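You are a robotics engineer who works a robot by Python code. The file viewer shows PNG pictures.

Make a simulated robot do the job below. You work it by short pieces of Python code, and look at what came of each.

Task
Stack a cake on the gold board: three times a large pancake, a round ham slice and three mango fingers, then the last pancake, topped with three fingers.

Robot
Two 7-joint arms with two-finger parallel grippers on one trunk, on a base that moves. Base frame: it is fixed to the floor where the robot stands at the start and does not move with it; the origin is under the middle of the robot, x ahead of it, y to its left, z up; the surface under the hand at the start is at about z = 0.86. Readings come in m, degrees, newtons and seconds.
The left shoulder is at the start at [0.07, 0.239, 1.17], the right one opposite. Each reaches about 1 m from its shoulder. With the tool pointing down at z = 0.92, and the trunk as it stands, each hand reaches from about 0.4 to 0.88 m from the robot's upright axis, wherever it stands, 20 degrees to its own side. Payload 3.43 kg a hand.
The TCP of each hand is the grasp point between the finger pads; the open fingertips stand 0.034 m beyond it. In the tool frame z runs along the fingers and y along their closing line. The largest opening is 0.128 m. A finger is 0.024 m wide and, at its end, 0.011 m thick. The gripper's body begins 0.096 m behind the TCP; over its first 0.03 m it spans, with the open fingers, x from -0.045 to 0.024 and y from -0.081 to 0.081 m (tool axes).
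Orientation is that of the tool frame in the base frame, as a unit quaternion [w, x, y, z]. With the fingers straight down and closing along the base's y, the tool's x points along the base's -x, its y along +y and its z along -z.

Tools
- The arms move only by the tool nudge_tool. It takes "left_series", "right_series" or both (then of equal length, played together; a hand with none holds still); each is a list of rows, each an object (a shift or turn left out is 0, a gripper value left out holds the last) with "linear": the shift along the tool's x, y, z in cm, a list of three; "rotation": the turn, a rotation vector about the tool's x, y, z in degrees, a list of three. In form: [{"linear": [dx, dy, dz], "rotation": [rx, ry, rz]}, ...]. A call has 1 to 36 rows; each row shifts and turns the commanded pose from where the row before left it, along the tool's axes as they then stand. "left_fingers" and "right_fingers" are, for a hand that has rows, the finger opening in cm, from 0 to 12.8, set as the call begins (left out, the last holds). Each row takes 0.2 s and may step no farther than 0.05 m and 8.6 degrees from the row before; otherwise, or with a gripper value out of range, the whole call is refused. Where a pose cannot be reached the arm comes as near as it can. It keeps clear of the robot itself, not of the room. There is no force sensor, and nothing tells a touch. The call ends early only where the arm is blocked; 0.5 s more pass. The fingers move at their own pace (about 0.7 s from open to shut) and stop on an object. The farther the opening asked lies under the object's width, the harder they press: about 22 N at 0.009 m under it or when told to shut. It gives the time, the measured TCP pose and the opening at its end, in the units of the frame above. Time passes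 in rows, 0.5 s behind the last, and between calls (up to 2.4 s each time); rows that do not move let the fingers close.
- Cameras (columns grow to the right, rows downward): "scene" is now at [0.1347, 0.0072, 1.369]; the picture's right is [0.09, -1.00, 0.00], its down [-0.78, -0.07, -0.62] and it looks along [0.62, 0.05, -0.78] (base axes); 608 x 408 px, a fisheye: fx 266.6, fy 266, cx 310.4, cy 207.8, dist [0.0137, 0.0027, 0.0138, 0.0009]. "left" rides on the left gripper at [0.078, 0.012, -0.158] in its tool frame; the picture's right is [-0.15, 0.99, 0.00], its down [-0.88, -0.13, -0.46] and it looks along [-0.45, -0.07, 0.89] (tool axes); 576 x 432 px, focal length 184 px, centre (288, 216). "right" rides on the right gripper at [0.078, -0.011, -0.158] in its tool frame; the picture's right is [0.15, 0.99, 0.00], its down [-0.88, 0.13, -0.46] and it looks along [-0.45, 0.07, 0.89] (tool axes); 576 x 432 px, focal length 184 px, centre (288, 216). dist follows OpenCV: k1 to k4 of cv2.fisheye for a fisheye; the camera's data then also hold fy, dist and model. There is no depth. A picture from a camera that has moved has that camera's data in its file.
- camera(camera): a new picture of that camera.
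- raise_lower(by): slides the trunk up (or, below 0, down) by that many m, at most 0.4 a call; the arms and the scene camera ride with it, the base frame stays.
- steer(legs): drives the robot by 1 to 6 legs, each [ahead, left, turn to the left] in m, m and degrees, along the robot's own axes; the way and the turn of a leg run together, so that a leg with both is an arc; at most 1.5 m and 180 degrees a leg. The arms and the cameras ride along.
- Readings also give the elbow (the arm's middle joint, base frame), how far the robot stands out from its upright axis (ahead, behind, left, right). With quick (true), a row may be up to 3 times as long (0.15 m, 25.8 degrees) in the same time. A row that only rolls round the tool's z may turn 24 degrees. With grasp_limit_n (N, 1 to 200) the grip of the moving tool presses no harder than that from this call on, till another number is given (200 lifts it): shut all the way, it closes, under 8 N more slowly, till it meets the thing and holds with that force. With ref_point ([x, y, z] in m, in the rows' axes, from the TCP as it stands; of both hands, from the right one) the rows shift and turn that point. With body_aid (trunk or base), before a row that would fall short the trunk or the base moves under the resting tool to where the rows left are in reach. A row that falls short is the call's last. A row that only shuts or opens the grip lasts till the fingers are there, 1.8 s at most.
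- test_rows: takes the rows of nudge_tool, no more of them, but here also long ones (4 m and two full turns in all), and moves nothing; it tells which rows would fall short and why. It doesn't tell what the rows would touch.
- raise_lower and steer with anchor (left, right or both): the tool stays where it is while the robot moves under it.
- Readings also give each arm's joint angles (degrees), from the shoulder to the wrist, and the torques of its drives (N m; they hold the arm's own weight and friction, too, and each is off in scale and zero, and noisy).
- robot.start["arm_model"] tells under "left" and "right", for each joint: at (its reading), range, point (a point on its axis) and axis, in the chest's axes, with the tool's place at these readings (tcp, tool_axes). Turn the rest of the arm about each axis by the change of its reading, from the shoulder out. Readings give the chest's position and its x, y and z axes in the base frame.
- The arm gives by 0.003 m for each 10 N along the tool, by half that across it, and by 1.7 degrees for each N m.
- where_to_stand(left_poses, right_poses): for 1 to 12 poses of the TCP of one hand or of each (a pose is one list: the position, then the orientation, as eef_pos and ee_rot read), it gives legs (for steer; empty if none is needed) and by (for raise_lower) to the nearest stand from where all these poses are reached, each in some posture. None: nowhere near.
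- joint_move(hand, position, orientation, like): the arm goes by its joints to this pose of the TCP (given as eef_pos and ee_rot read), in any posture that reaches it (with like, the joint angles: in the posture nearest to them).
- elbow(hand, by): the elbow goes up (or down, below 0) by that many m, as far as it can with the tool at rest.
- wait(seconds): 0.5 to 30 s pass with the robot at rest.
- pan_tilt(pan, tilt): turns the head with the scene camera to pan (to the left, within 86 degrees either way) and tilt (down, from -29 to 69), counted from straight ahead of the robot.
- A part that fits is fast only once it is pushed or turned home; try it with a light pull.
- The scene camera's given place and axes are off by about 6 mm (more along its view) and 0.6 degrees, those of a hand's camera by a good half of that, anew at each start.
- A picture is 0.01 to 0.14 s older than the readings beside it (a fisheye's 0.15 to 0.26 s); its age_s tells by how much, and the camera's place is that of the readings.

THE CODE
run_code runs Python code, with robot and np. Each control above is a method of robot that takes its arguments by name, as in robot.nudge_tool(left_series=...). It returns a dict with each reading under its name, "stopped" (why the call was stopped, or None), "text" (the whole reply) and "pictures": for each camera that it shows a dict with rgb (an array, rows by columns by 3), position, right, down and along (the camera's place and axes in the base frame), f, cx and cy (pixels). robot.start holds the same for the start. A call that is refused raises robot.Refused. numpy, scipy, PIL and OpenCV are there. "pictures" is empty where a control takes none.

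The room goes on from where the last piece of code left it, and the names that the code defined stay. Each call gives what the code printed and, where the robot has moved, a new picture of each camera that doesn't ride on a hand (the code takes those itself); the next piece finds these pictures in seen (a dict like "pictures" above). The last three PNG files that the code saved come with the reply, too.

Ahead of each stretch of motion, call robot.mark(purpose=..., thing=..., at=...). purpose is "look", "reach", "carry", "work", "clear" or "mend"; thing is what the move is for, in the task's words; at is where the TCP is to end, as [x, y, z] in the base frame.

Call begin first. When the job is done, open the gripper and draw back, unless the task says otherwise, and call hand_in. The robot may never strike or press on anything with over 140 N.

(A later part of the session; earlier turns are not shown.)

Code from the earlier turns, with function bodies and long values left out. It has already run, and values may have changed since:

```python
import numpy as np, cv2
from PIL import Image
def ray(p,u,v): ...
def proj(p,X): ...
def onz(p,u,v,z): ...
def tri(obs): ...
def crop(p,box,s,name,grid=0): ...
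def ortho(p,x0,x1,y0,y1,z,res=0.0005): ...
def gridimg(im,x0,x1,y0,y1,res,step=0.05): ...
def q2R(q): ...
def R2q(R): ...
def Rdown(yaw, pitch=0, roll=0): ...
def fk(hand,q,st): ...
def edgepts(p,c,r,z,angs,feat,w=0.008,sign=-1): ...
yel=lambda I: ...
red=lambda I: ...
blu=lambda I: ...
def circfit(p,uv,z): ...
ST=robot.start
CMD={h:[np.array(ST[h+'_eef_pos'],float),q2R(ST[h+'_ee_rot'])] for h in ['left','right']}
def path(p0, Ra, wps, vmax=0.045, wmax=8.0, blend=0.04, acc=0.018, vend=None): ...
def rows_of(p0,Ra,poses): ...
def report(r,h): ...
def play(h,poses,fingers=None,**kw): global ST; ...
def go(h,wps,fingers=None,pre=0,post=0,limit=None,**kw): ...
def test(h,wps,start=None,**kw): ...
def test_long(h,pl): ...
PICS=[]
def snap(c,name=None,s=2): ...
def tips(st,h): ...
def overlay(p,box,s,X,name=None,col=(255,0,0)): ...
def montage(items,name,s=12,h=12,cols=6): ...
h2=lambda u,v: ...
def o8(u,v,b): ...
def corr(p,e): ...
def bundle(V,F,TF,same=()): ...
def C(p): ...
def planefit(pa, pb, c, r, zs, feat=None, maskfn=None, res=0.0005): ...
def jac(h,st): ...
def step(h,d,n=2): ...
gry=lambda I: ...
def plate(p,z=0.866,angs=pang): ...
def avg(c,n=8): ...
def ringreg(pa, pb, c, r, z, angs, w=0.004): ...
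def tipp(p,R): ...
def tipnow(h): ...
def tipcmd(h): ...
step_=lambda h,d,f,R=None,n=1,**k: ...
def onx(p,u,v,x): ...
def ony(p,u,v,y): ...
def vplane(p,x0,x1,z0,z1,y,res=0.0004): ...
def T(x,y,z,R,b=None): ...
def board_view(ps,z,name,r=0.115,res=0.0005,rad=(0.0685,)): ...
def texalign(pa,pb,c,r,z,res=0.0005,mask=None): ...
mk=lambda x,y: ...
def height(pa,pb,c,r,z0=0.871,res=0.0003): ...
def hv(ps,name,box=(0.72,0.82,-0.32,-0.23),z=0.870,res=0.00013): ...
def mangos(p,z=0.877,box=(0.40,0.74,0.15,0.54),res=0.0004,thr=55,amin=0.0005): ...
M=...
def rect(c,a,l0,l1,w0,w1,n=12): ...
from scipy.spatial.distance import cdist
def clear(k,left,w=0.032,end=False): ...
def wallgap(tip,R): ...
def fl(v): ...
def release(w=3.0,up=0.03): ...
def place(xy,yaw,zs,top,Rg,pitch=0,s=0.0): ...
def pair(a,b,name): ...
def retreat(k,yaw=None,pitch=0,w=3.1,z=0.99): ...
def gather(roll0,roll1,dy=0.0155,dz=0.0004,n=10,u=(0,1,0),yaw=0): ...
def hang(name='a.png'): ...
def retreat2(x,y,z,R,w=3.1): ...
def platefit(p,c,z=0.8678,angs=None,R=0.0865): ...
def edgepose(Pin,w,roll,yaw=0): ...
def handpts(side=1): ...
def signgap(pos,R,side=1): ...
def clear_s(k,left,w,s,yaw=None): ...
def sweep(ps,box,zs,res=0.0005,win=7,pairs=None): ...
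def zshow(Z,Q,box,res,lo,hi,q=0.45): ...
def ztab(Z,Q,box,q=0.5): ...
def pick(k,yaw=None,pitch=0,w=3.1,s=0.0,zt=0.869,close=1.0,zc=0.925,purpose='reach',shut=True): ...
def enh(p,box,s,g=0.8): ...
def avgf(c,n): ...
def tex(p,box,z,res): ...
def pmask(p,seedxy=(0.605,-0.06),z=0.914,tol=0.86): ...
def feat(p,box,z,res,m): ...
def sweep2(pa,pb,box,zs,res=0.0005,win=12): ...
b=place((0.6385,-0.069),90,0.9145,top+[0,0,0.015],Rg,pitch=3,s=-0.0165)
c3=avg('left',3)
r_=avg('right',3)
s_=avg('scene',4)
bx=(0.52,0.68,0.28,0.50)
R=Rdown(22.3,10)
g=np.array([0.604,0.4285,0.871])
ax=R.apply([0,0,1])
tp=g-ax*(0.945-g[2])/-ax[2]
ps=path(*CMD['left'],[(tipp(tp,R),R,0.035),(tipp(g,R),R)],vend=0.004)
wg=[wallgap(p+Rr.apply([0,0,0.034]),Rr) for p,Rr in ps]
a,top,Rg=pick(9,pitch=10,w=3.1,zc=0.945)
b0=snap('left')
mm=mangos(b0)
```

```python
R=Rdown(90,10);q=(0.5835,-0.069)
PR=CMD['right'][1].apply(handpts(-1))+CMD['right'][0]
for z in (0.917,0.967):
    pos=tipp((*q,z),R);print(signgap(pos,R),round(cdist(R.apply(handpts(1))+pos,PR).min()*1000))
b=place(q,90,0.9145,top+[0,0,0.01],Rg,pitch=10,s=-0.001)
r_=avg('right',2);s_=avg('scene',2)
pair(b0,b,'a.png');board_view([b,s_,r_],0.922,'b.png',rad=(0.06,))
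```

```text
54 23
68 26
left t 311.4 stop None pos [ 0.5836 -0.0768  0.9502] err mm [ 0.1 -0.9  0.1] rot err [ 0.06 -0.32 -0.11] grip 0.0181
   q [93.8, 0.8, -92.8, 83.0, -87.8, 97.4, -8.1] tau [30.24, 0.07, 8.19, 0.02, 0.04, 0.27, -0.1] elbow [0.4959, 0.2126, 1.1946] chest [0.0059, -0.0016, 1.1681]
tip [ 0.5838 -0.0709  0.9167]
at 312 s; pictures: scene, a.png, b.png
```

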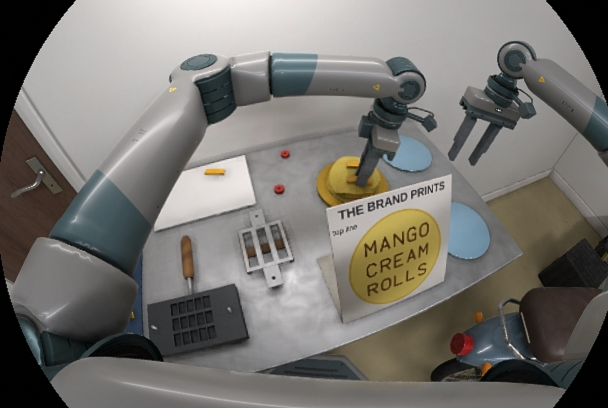

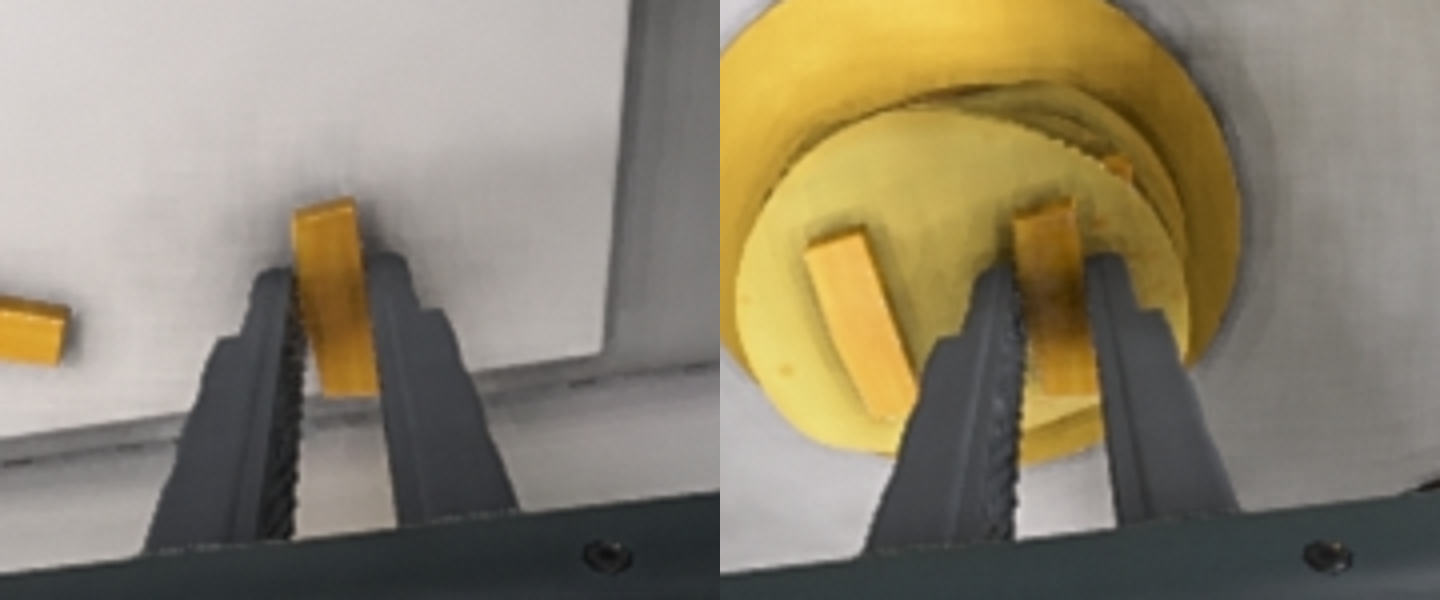

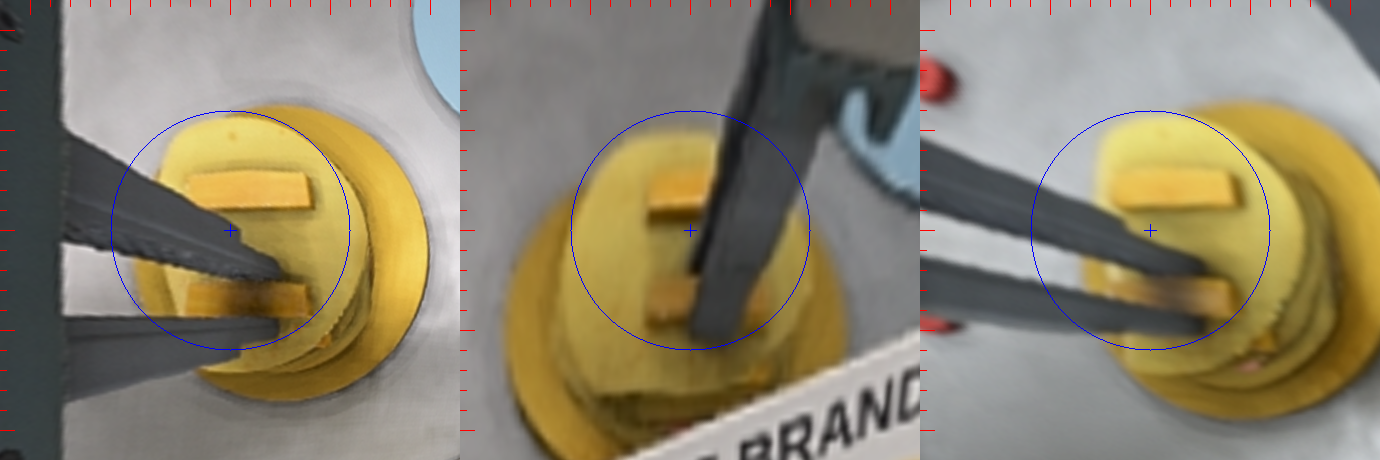

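```python
release(3.0)
c4=avg('left',3);r_=avg('right',3);s_=avg('scene',4)
board_view([c4,s_,r_],0.922,'b.png',rad=(0.06,))
bx=(0.59,0.68,0.27,0.38)
Image.fromarray(np.hstack([gridimg(ortho(C(p),*bx,0.877,0.0002),*bx,0.0002,0.01) for p in (b0,PICS[64])])).save('a.png')
print(np.round(mangos(PICS[64]),4))
for pitch in (14,16):
    R=Rdown(1.5,pitch);g=np.array([0.633,0.3254,0.869+0.012*np.sin(np.radians(pitch))]);R2=Rdown(0,pitch)
    print(pitch,wallgap(g,R),[signgap(tipp((0.609,-0.069,z),R2),R2) for z in (0.918,0.968)])
```

```text
left t 313.2 stop None pos [ 0.5837 -0.081   0.9804] err mm [0.2 0.1 0.8] rot err [ 0.06 -0.15 -0.09] grip 0.0304
   q [96.0, 0.2, -91.3, 81.9, -85.8, 99.3, -8.6] tau [31.19, -0.88, 8.08, -0.73, -0.15, 0.2, -0.2] elbow [0.4962, 0.2069, 1.2144] chest [0.0058, -0.0017, 1.1681]
[[  0.6736   0.2661  34.2362   0.0625   0.0165]
 [  0.6344   0.3268  90.2707   0.0598   0.0192]
 [  0.6057   0.4285  22.6915   0.0604   0.0235]
 [  0.5696   0.4506  14.2042   0.0581   0.0244]
 [  0.5111   0.4235 134.2951   0.0544   0.0207]]
14 24 [49, 67]
16 28 [42, 60]
at 313 s; pictures: scene, b.png, a.png
```

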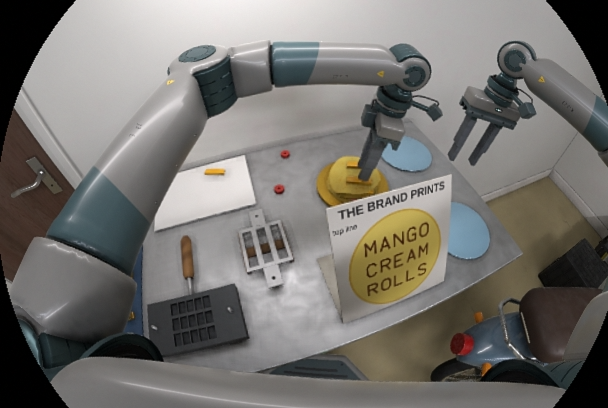

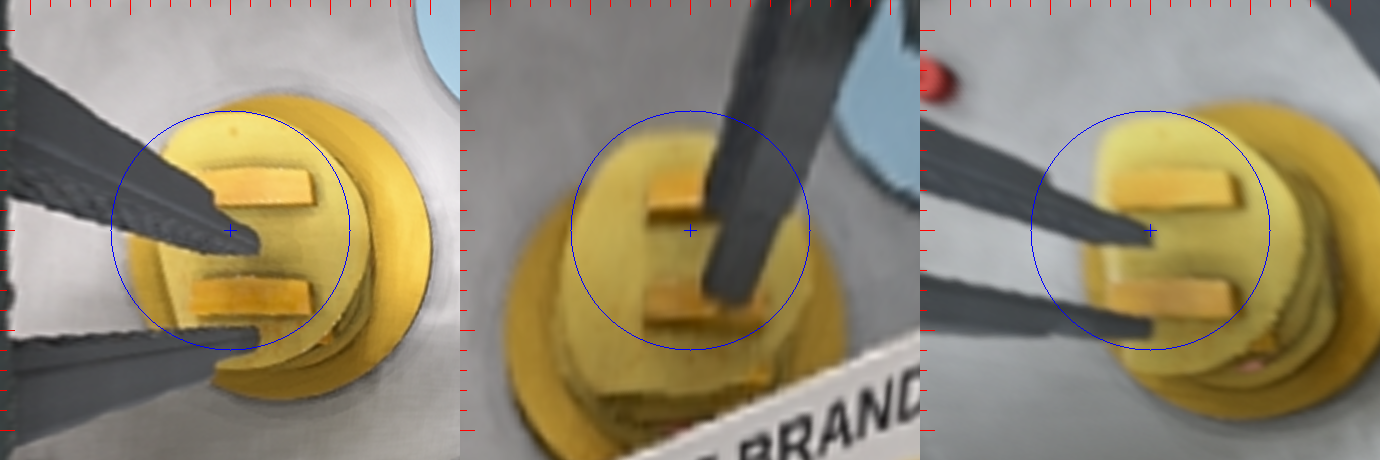

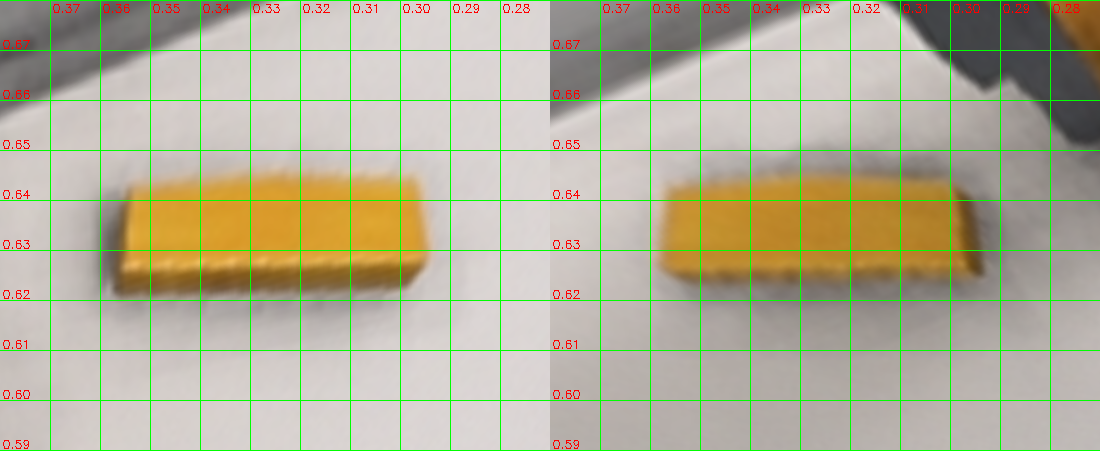

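```python
M[4]=(0.634,0.3257,91)
R=Rdown(1,15);g=np.array([0.634,0.3257,0.872]);ax=R.apply([0,0,1]);tp=g-ax*(0.945-g[2])/-ax[2]
ps=path(*CMD['left'],[(tipp(tp,R),R,0.035),(tipp(g,R),R)],vend=0.004)
wg=[wallgap(p+Rr.apply([0,0,0.034]),Rr) for p,Rr in ps];sg=[signgap(p,Rr) for p,Rr in ps];print(wg,sg);assert min(wg)>=20 and min(sg)>=25
a,top,Rg=pick(4,yaw=1,pitch=15,w=7.5,close=5.0,zc=0.945)
b0=snap('left')
print(ST['left_grip_width'])
mm=mangos(b0);print(np.round(mm,4),tipnow('left'))
pair(a,b0,'a.png')
```

```text
[184, 173, 161, 150, 140, 132, 125, 119, 113, 93, 68, 51, 38, 32, 28, 25, 24] [65, 77, 87, 93, 101, 111, 129, 153, 178, 215, 258, 268, 279, 278, 277, 276, 276]
left t 317.6 stop None pos [0.6249 0.3268 0.906 ] err mm [-0.3  1.3  1.1] rot err [-0.18 -0.29  0.36] grip 0.0749
   q [91.7, 56.2, -97.0, 110.2, -104.0, 75.6, -122.4] tau [22.61, -1.65, 8.58, 0.71, -0.21, -0.15, -0.1] elbow [0.3338, 0.5761, 1.1674] chest [0.0046, -0.0005, 1.1636]
left t 318.8 stop None pos [0.6253 0.3263 0.9046] err mm [ 0.1  0.8 -0.3] rot err [-0.12 -0.06 -0.09] grip 0.0611
   q [91.7, 56.1, -96.9, 110.1, -103.8, 75.7, -122.8] tau [23.73, -0.48, 8.52, -0.14, -0.09, -0.2, -0.08] elbow [0.3356, 0.5761, 1.1671] chest [0.0046, -0.0005, 1.1636]
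0.0611
[[ 0.6318  0.3274 90.4244  0.056   0.0212]] [0.6341 0.3264 0.8718]
at 319 s; pictures: scene, a.png
```

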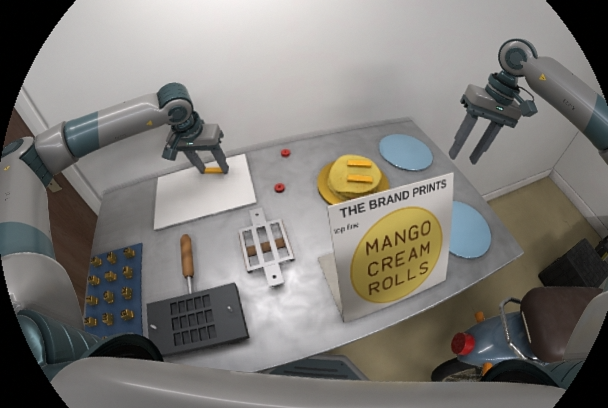

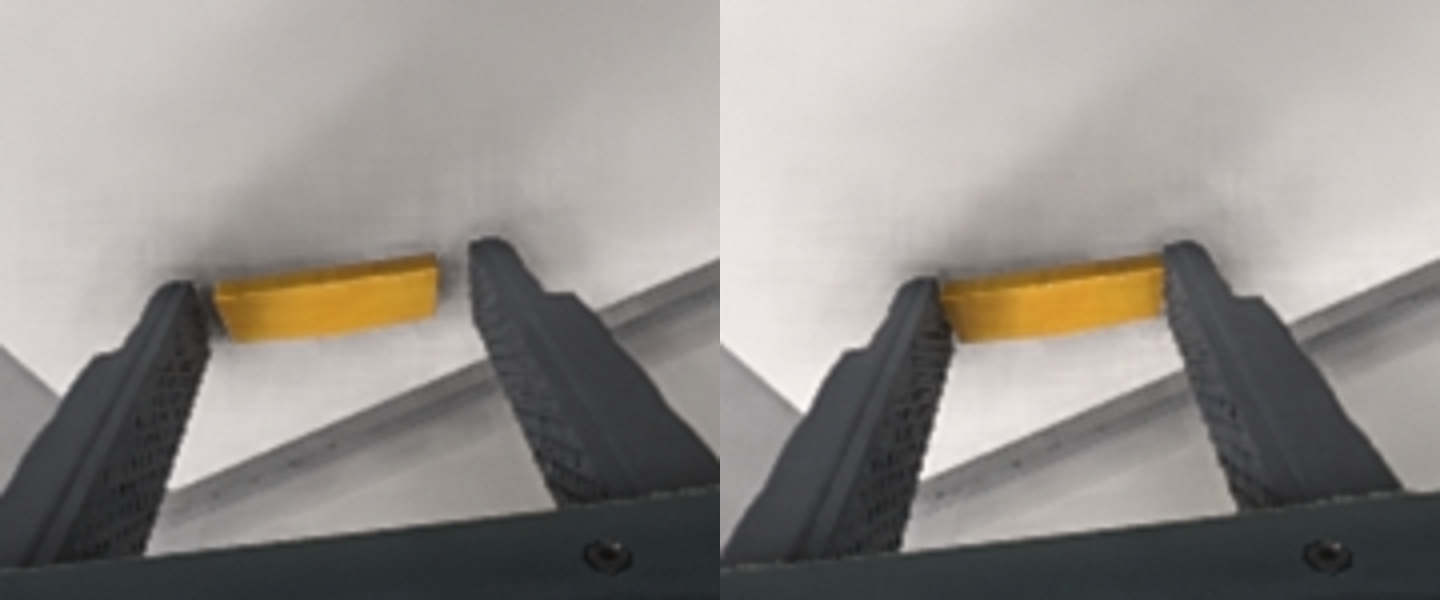

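```python
b=place((0.610,-0.0705),0.5,0.9148,top+[0,0,0.012],Rg,pitch=15)
r_=avg('right',2);s_=avg('scene',2)
pair(b0,b,'a.png');board_view([b,s_,r_],0.922,'b.png',rad=(0.06,))
```

```text
left t 323.4 stop None pos [ 0.6013 -0.0721  0.9519] err mm [ 0.1 -1.5  1.2] rot err [-0.07 -0.29  0.07] grip 0.0611
   q [95.8, 7.8, -94.7, 97.5, -100.3, 85.4, -88.9] tau [30.25, -0.32, 7.59, -0.78, -0.45, 0.05, -0.08] elbow [0.4941, 0.2631, 1.2061] chest [0.0063, -0.0014, 1.1646]
tip [ 0.6103 -0.0721  0.9191]
at 323 s; pictures: scene, a.png, b.png
```

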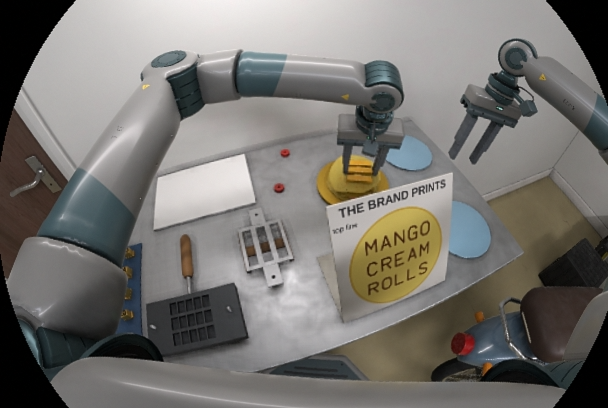

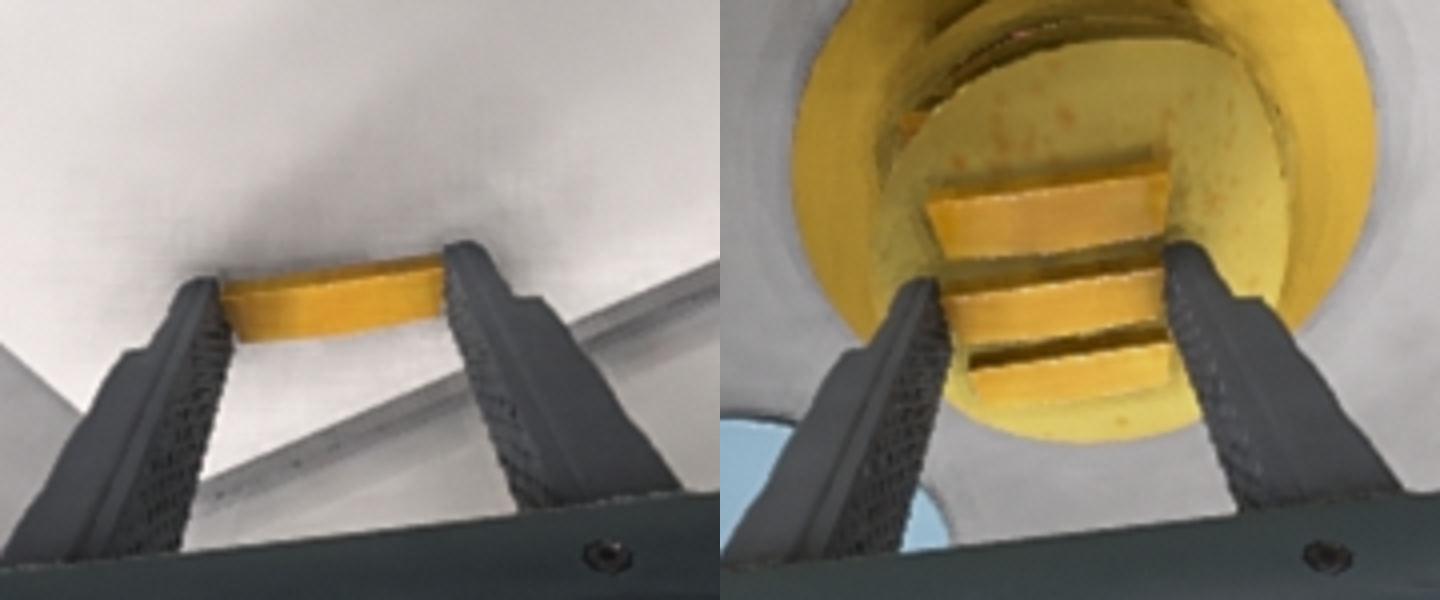

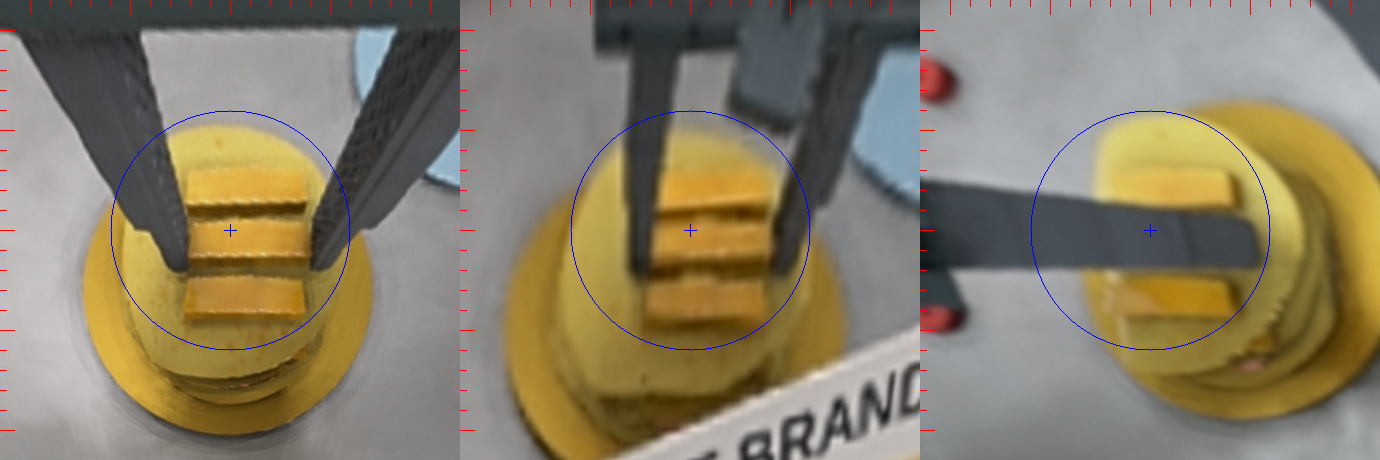

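```python
p,Rc=CMD['left'];e=T(0.565,0.2,1.02,Rdown(5,3))
ps=path(p,Rc,[(p-Rc.apply([0,0,1])*0.055,Rc,0.03),e],acc=0.012);print([signgap(*q) for q in ps])
retreat2(0.565,0.2,1.02,Rdown(5,3),w=7.6)
zL=avg('left',8);zR=avg('right',8);zS=avg('scene',10)
board_view([zL,zS,zR],0.922,'b.png',rad=(0.06,))
Image.fromarray(np.hstack([enh(zL,(40,110,200,260),4,0.8),enh(zS,(312,140,397,215),8,0.8),enh(zR,(335,130,485,280),4,0.8)])).save('a.png')
Image.fromarray(zS['rgb']).resize((1216,816),Image.BICUBIC).save('c.png')
```

```text
[46, 48, 66, 87, 107, 128, 155, 188, 205, 211]
left t 326.6 stop None pos [0.5614 0.2002 1.0551] err mm [-1.8  0.4  1.1] rot err [-0.12 -0.33  0.04] grip 0.0763
   q [102.6, 42.1, -86.5, 111.3, -80.3, 96.6, -105.1] tau [26.83, -2.2, 7.78, -1.56, 0.04, 0.07, -0.11] elbow [0.403, 0.502, 1.2389] chest [0.0048, -0.0012, 1.1652]
at 327 s; pictures: scene, b.png, a.png, c.png
```

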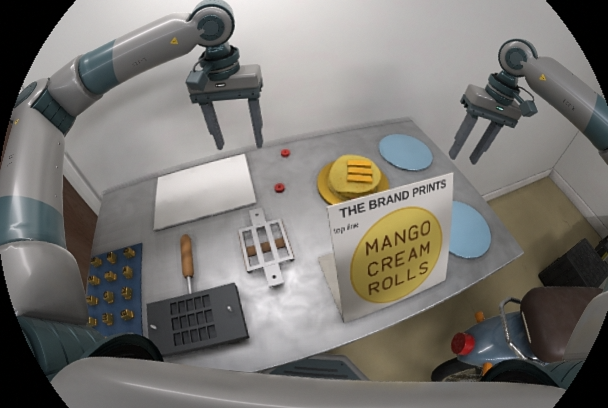

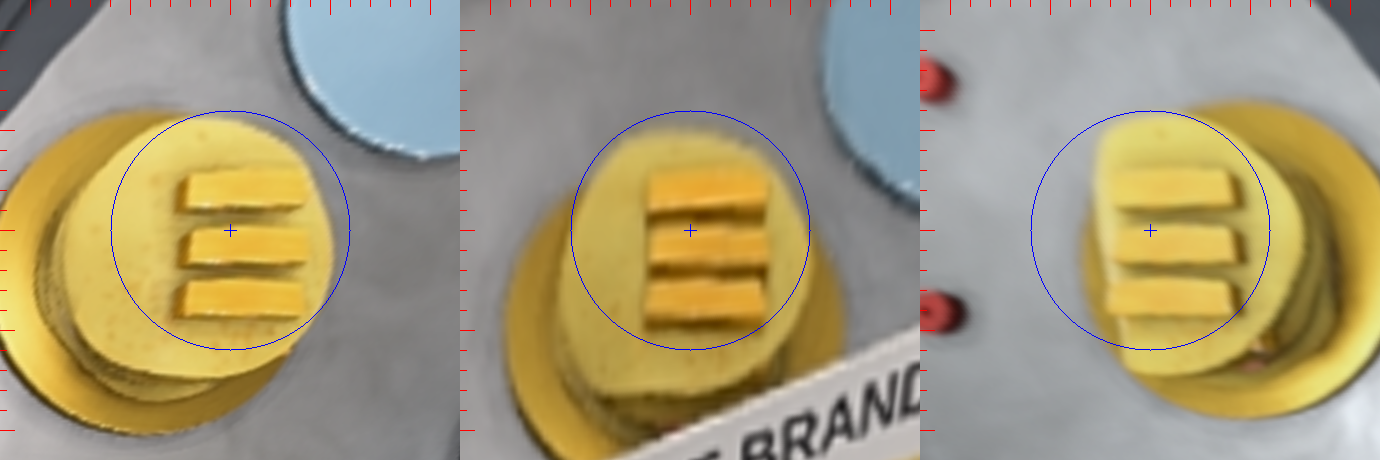

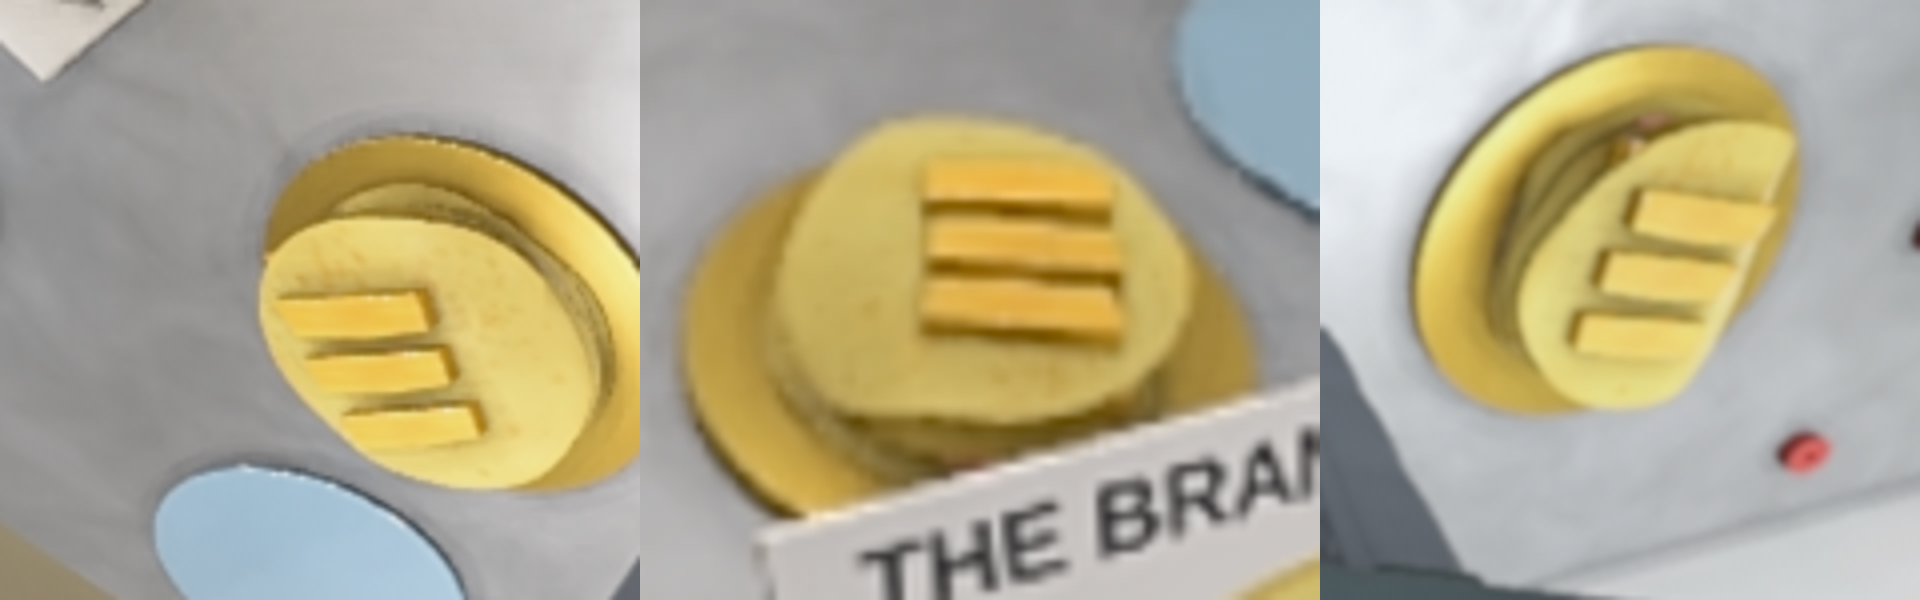

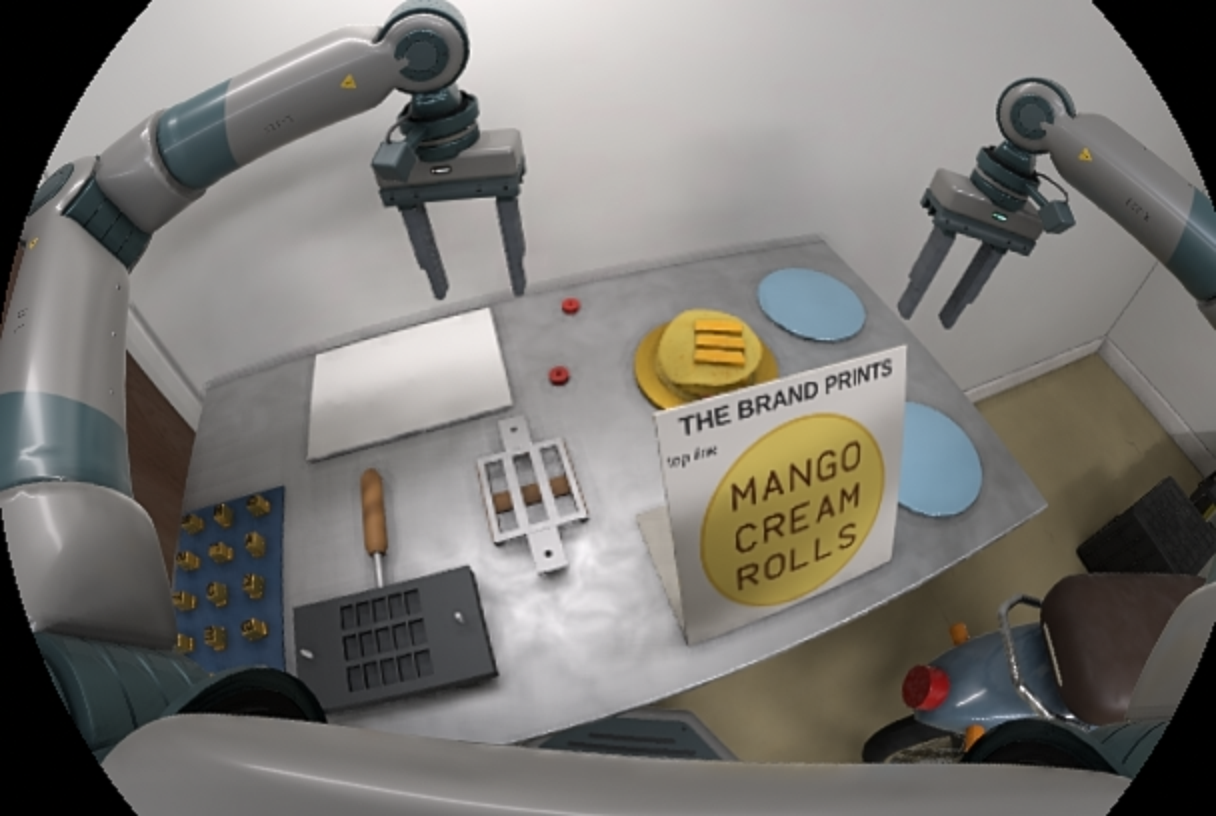

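```python
r=robot.wait(seconds=4); ST=r
wL=avg('left',8);wS=avg('scene',8);wR=avg('right',8)
for nm,a_,b_ in (('L',zL,wL),('R',zR,wR),('S',zS,wS)):
    print(nm,[np.round(texalign(a_,b_,np.array(c),0.016,0.922)[0],1) for c in ((0.637,-0.045),(0.609,-0.095),(0.582,-0.045))])
p0=dict(robot.start['pictures']['scene']);p0['cam']='scene'
bx=(0.2,0.9,-0.5,0.65)
A=ortho(C(p0),*bx,0.865,0.0013);B=ortho(C(wS),*bx,0.865,0.0013)
Image.fromarray(np.vstack([A,B])).save('a.png')
print(ST['left_grip_width'],ST['right_grip_width'],tipnow('left'),tipnow('right'))
```

```text
L [array([-0.2, -0.9]), array([ 0.2, -0.7]), array([-0.1, -1.1])]
R [array([0. , 0.2]), array([-0. ,  0.1]), array([0. , 0.2])]
S [array([-0.1,  0.1]), array([ 0. , -0.1]), array([-0.1,  0.1])]
0.0763 0.0499 [0.5634 0.2004 1.0212] [ 0.5991 -0.3112  0.9983]
at 331 s; pictures: scene, a.png
```

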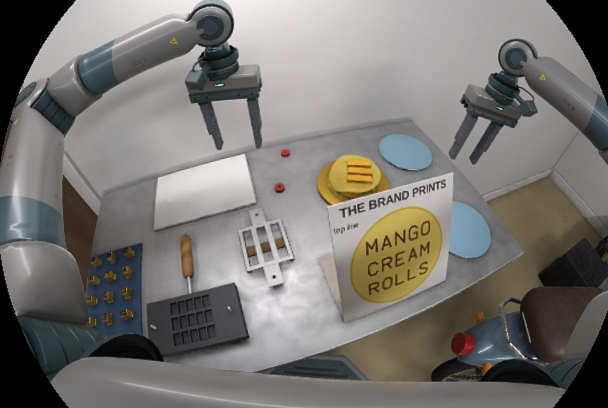

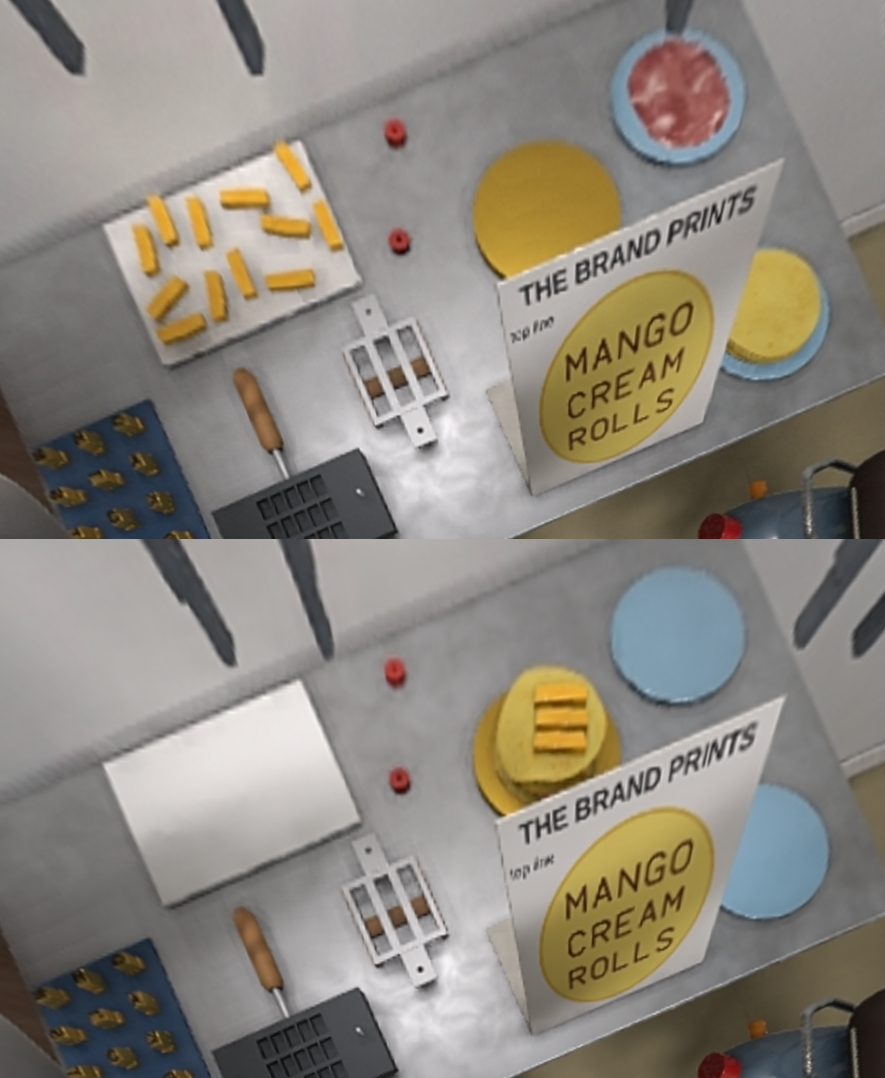

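Request:
hand_in()

```text
Handed in.
```

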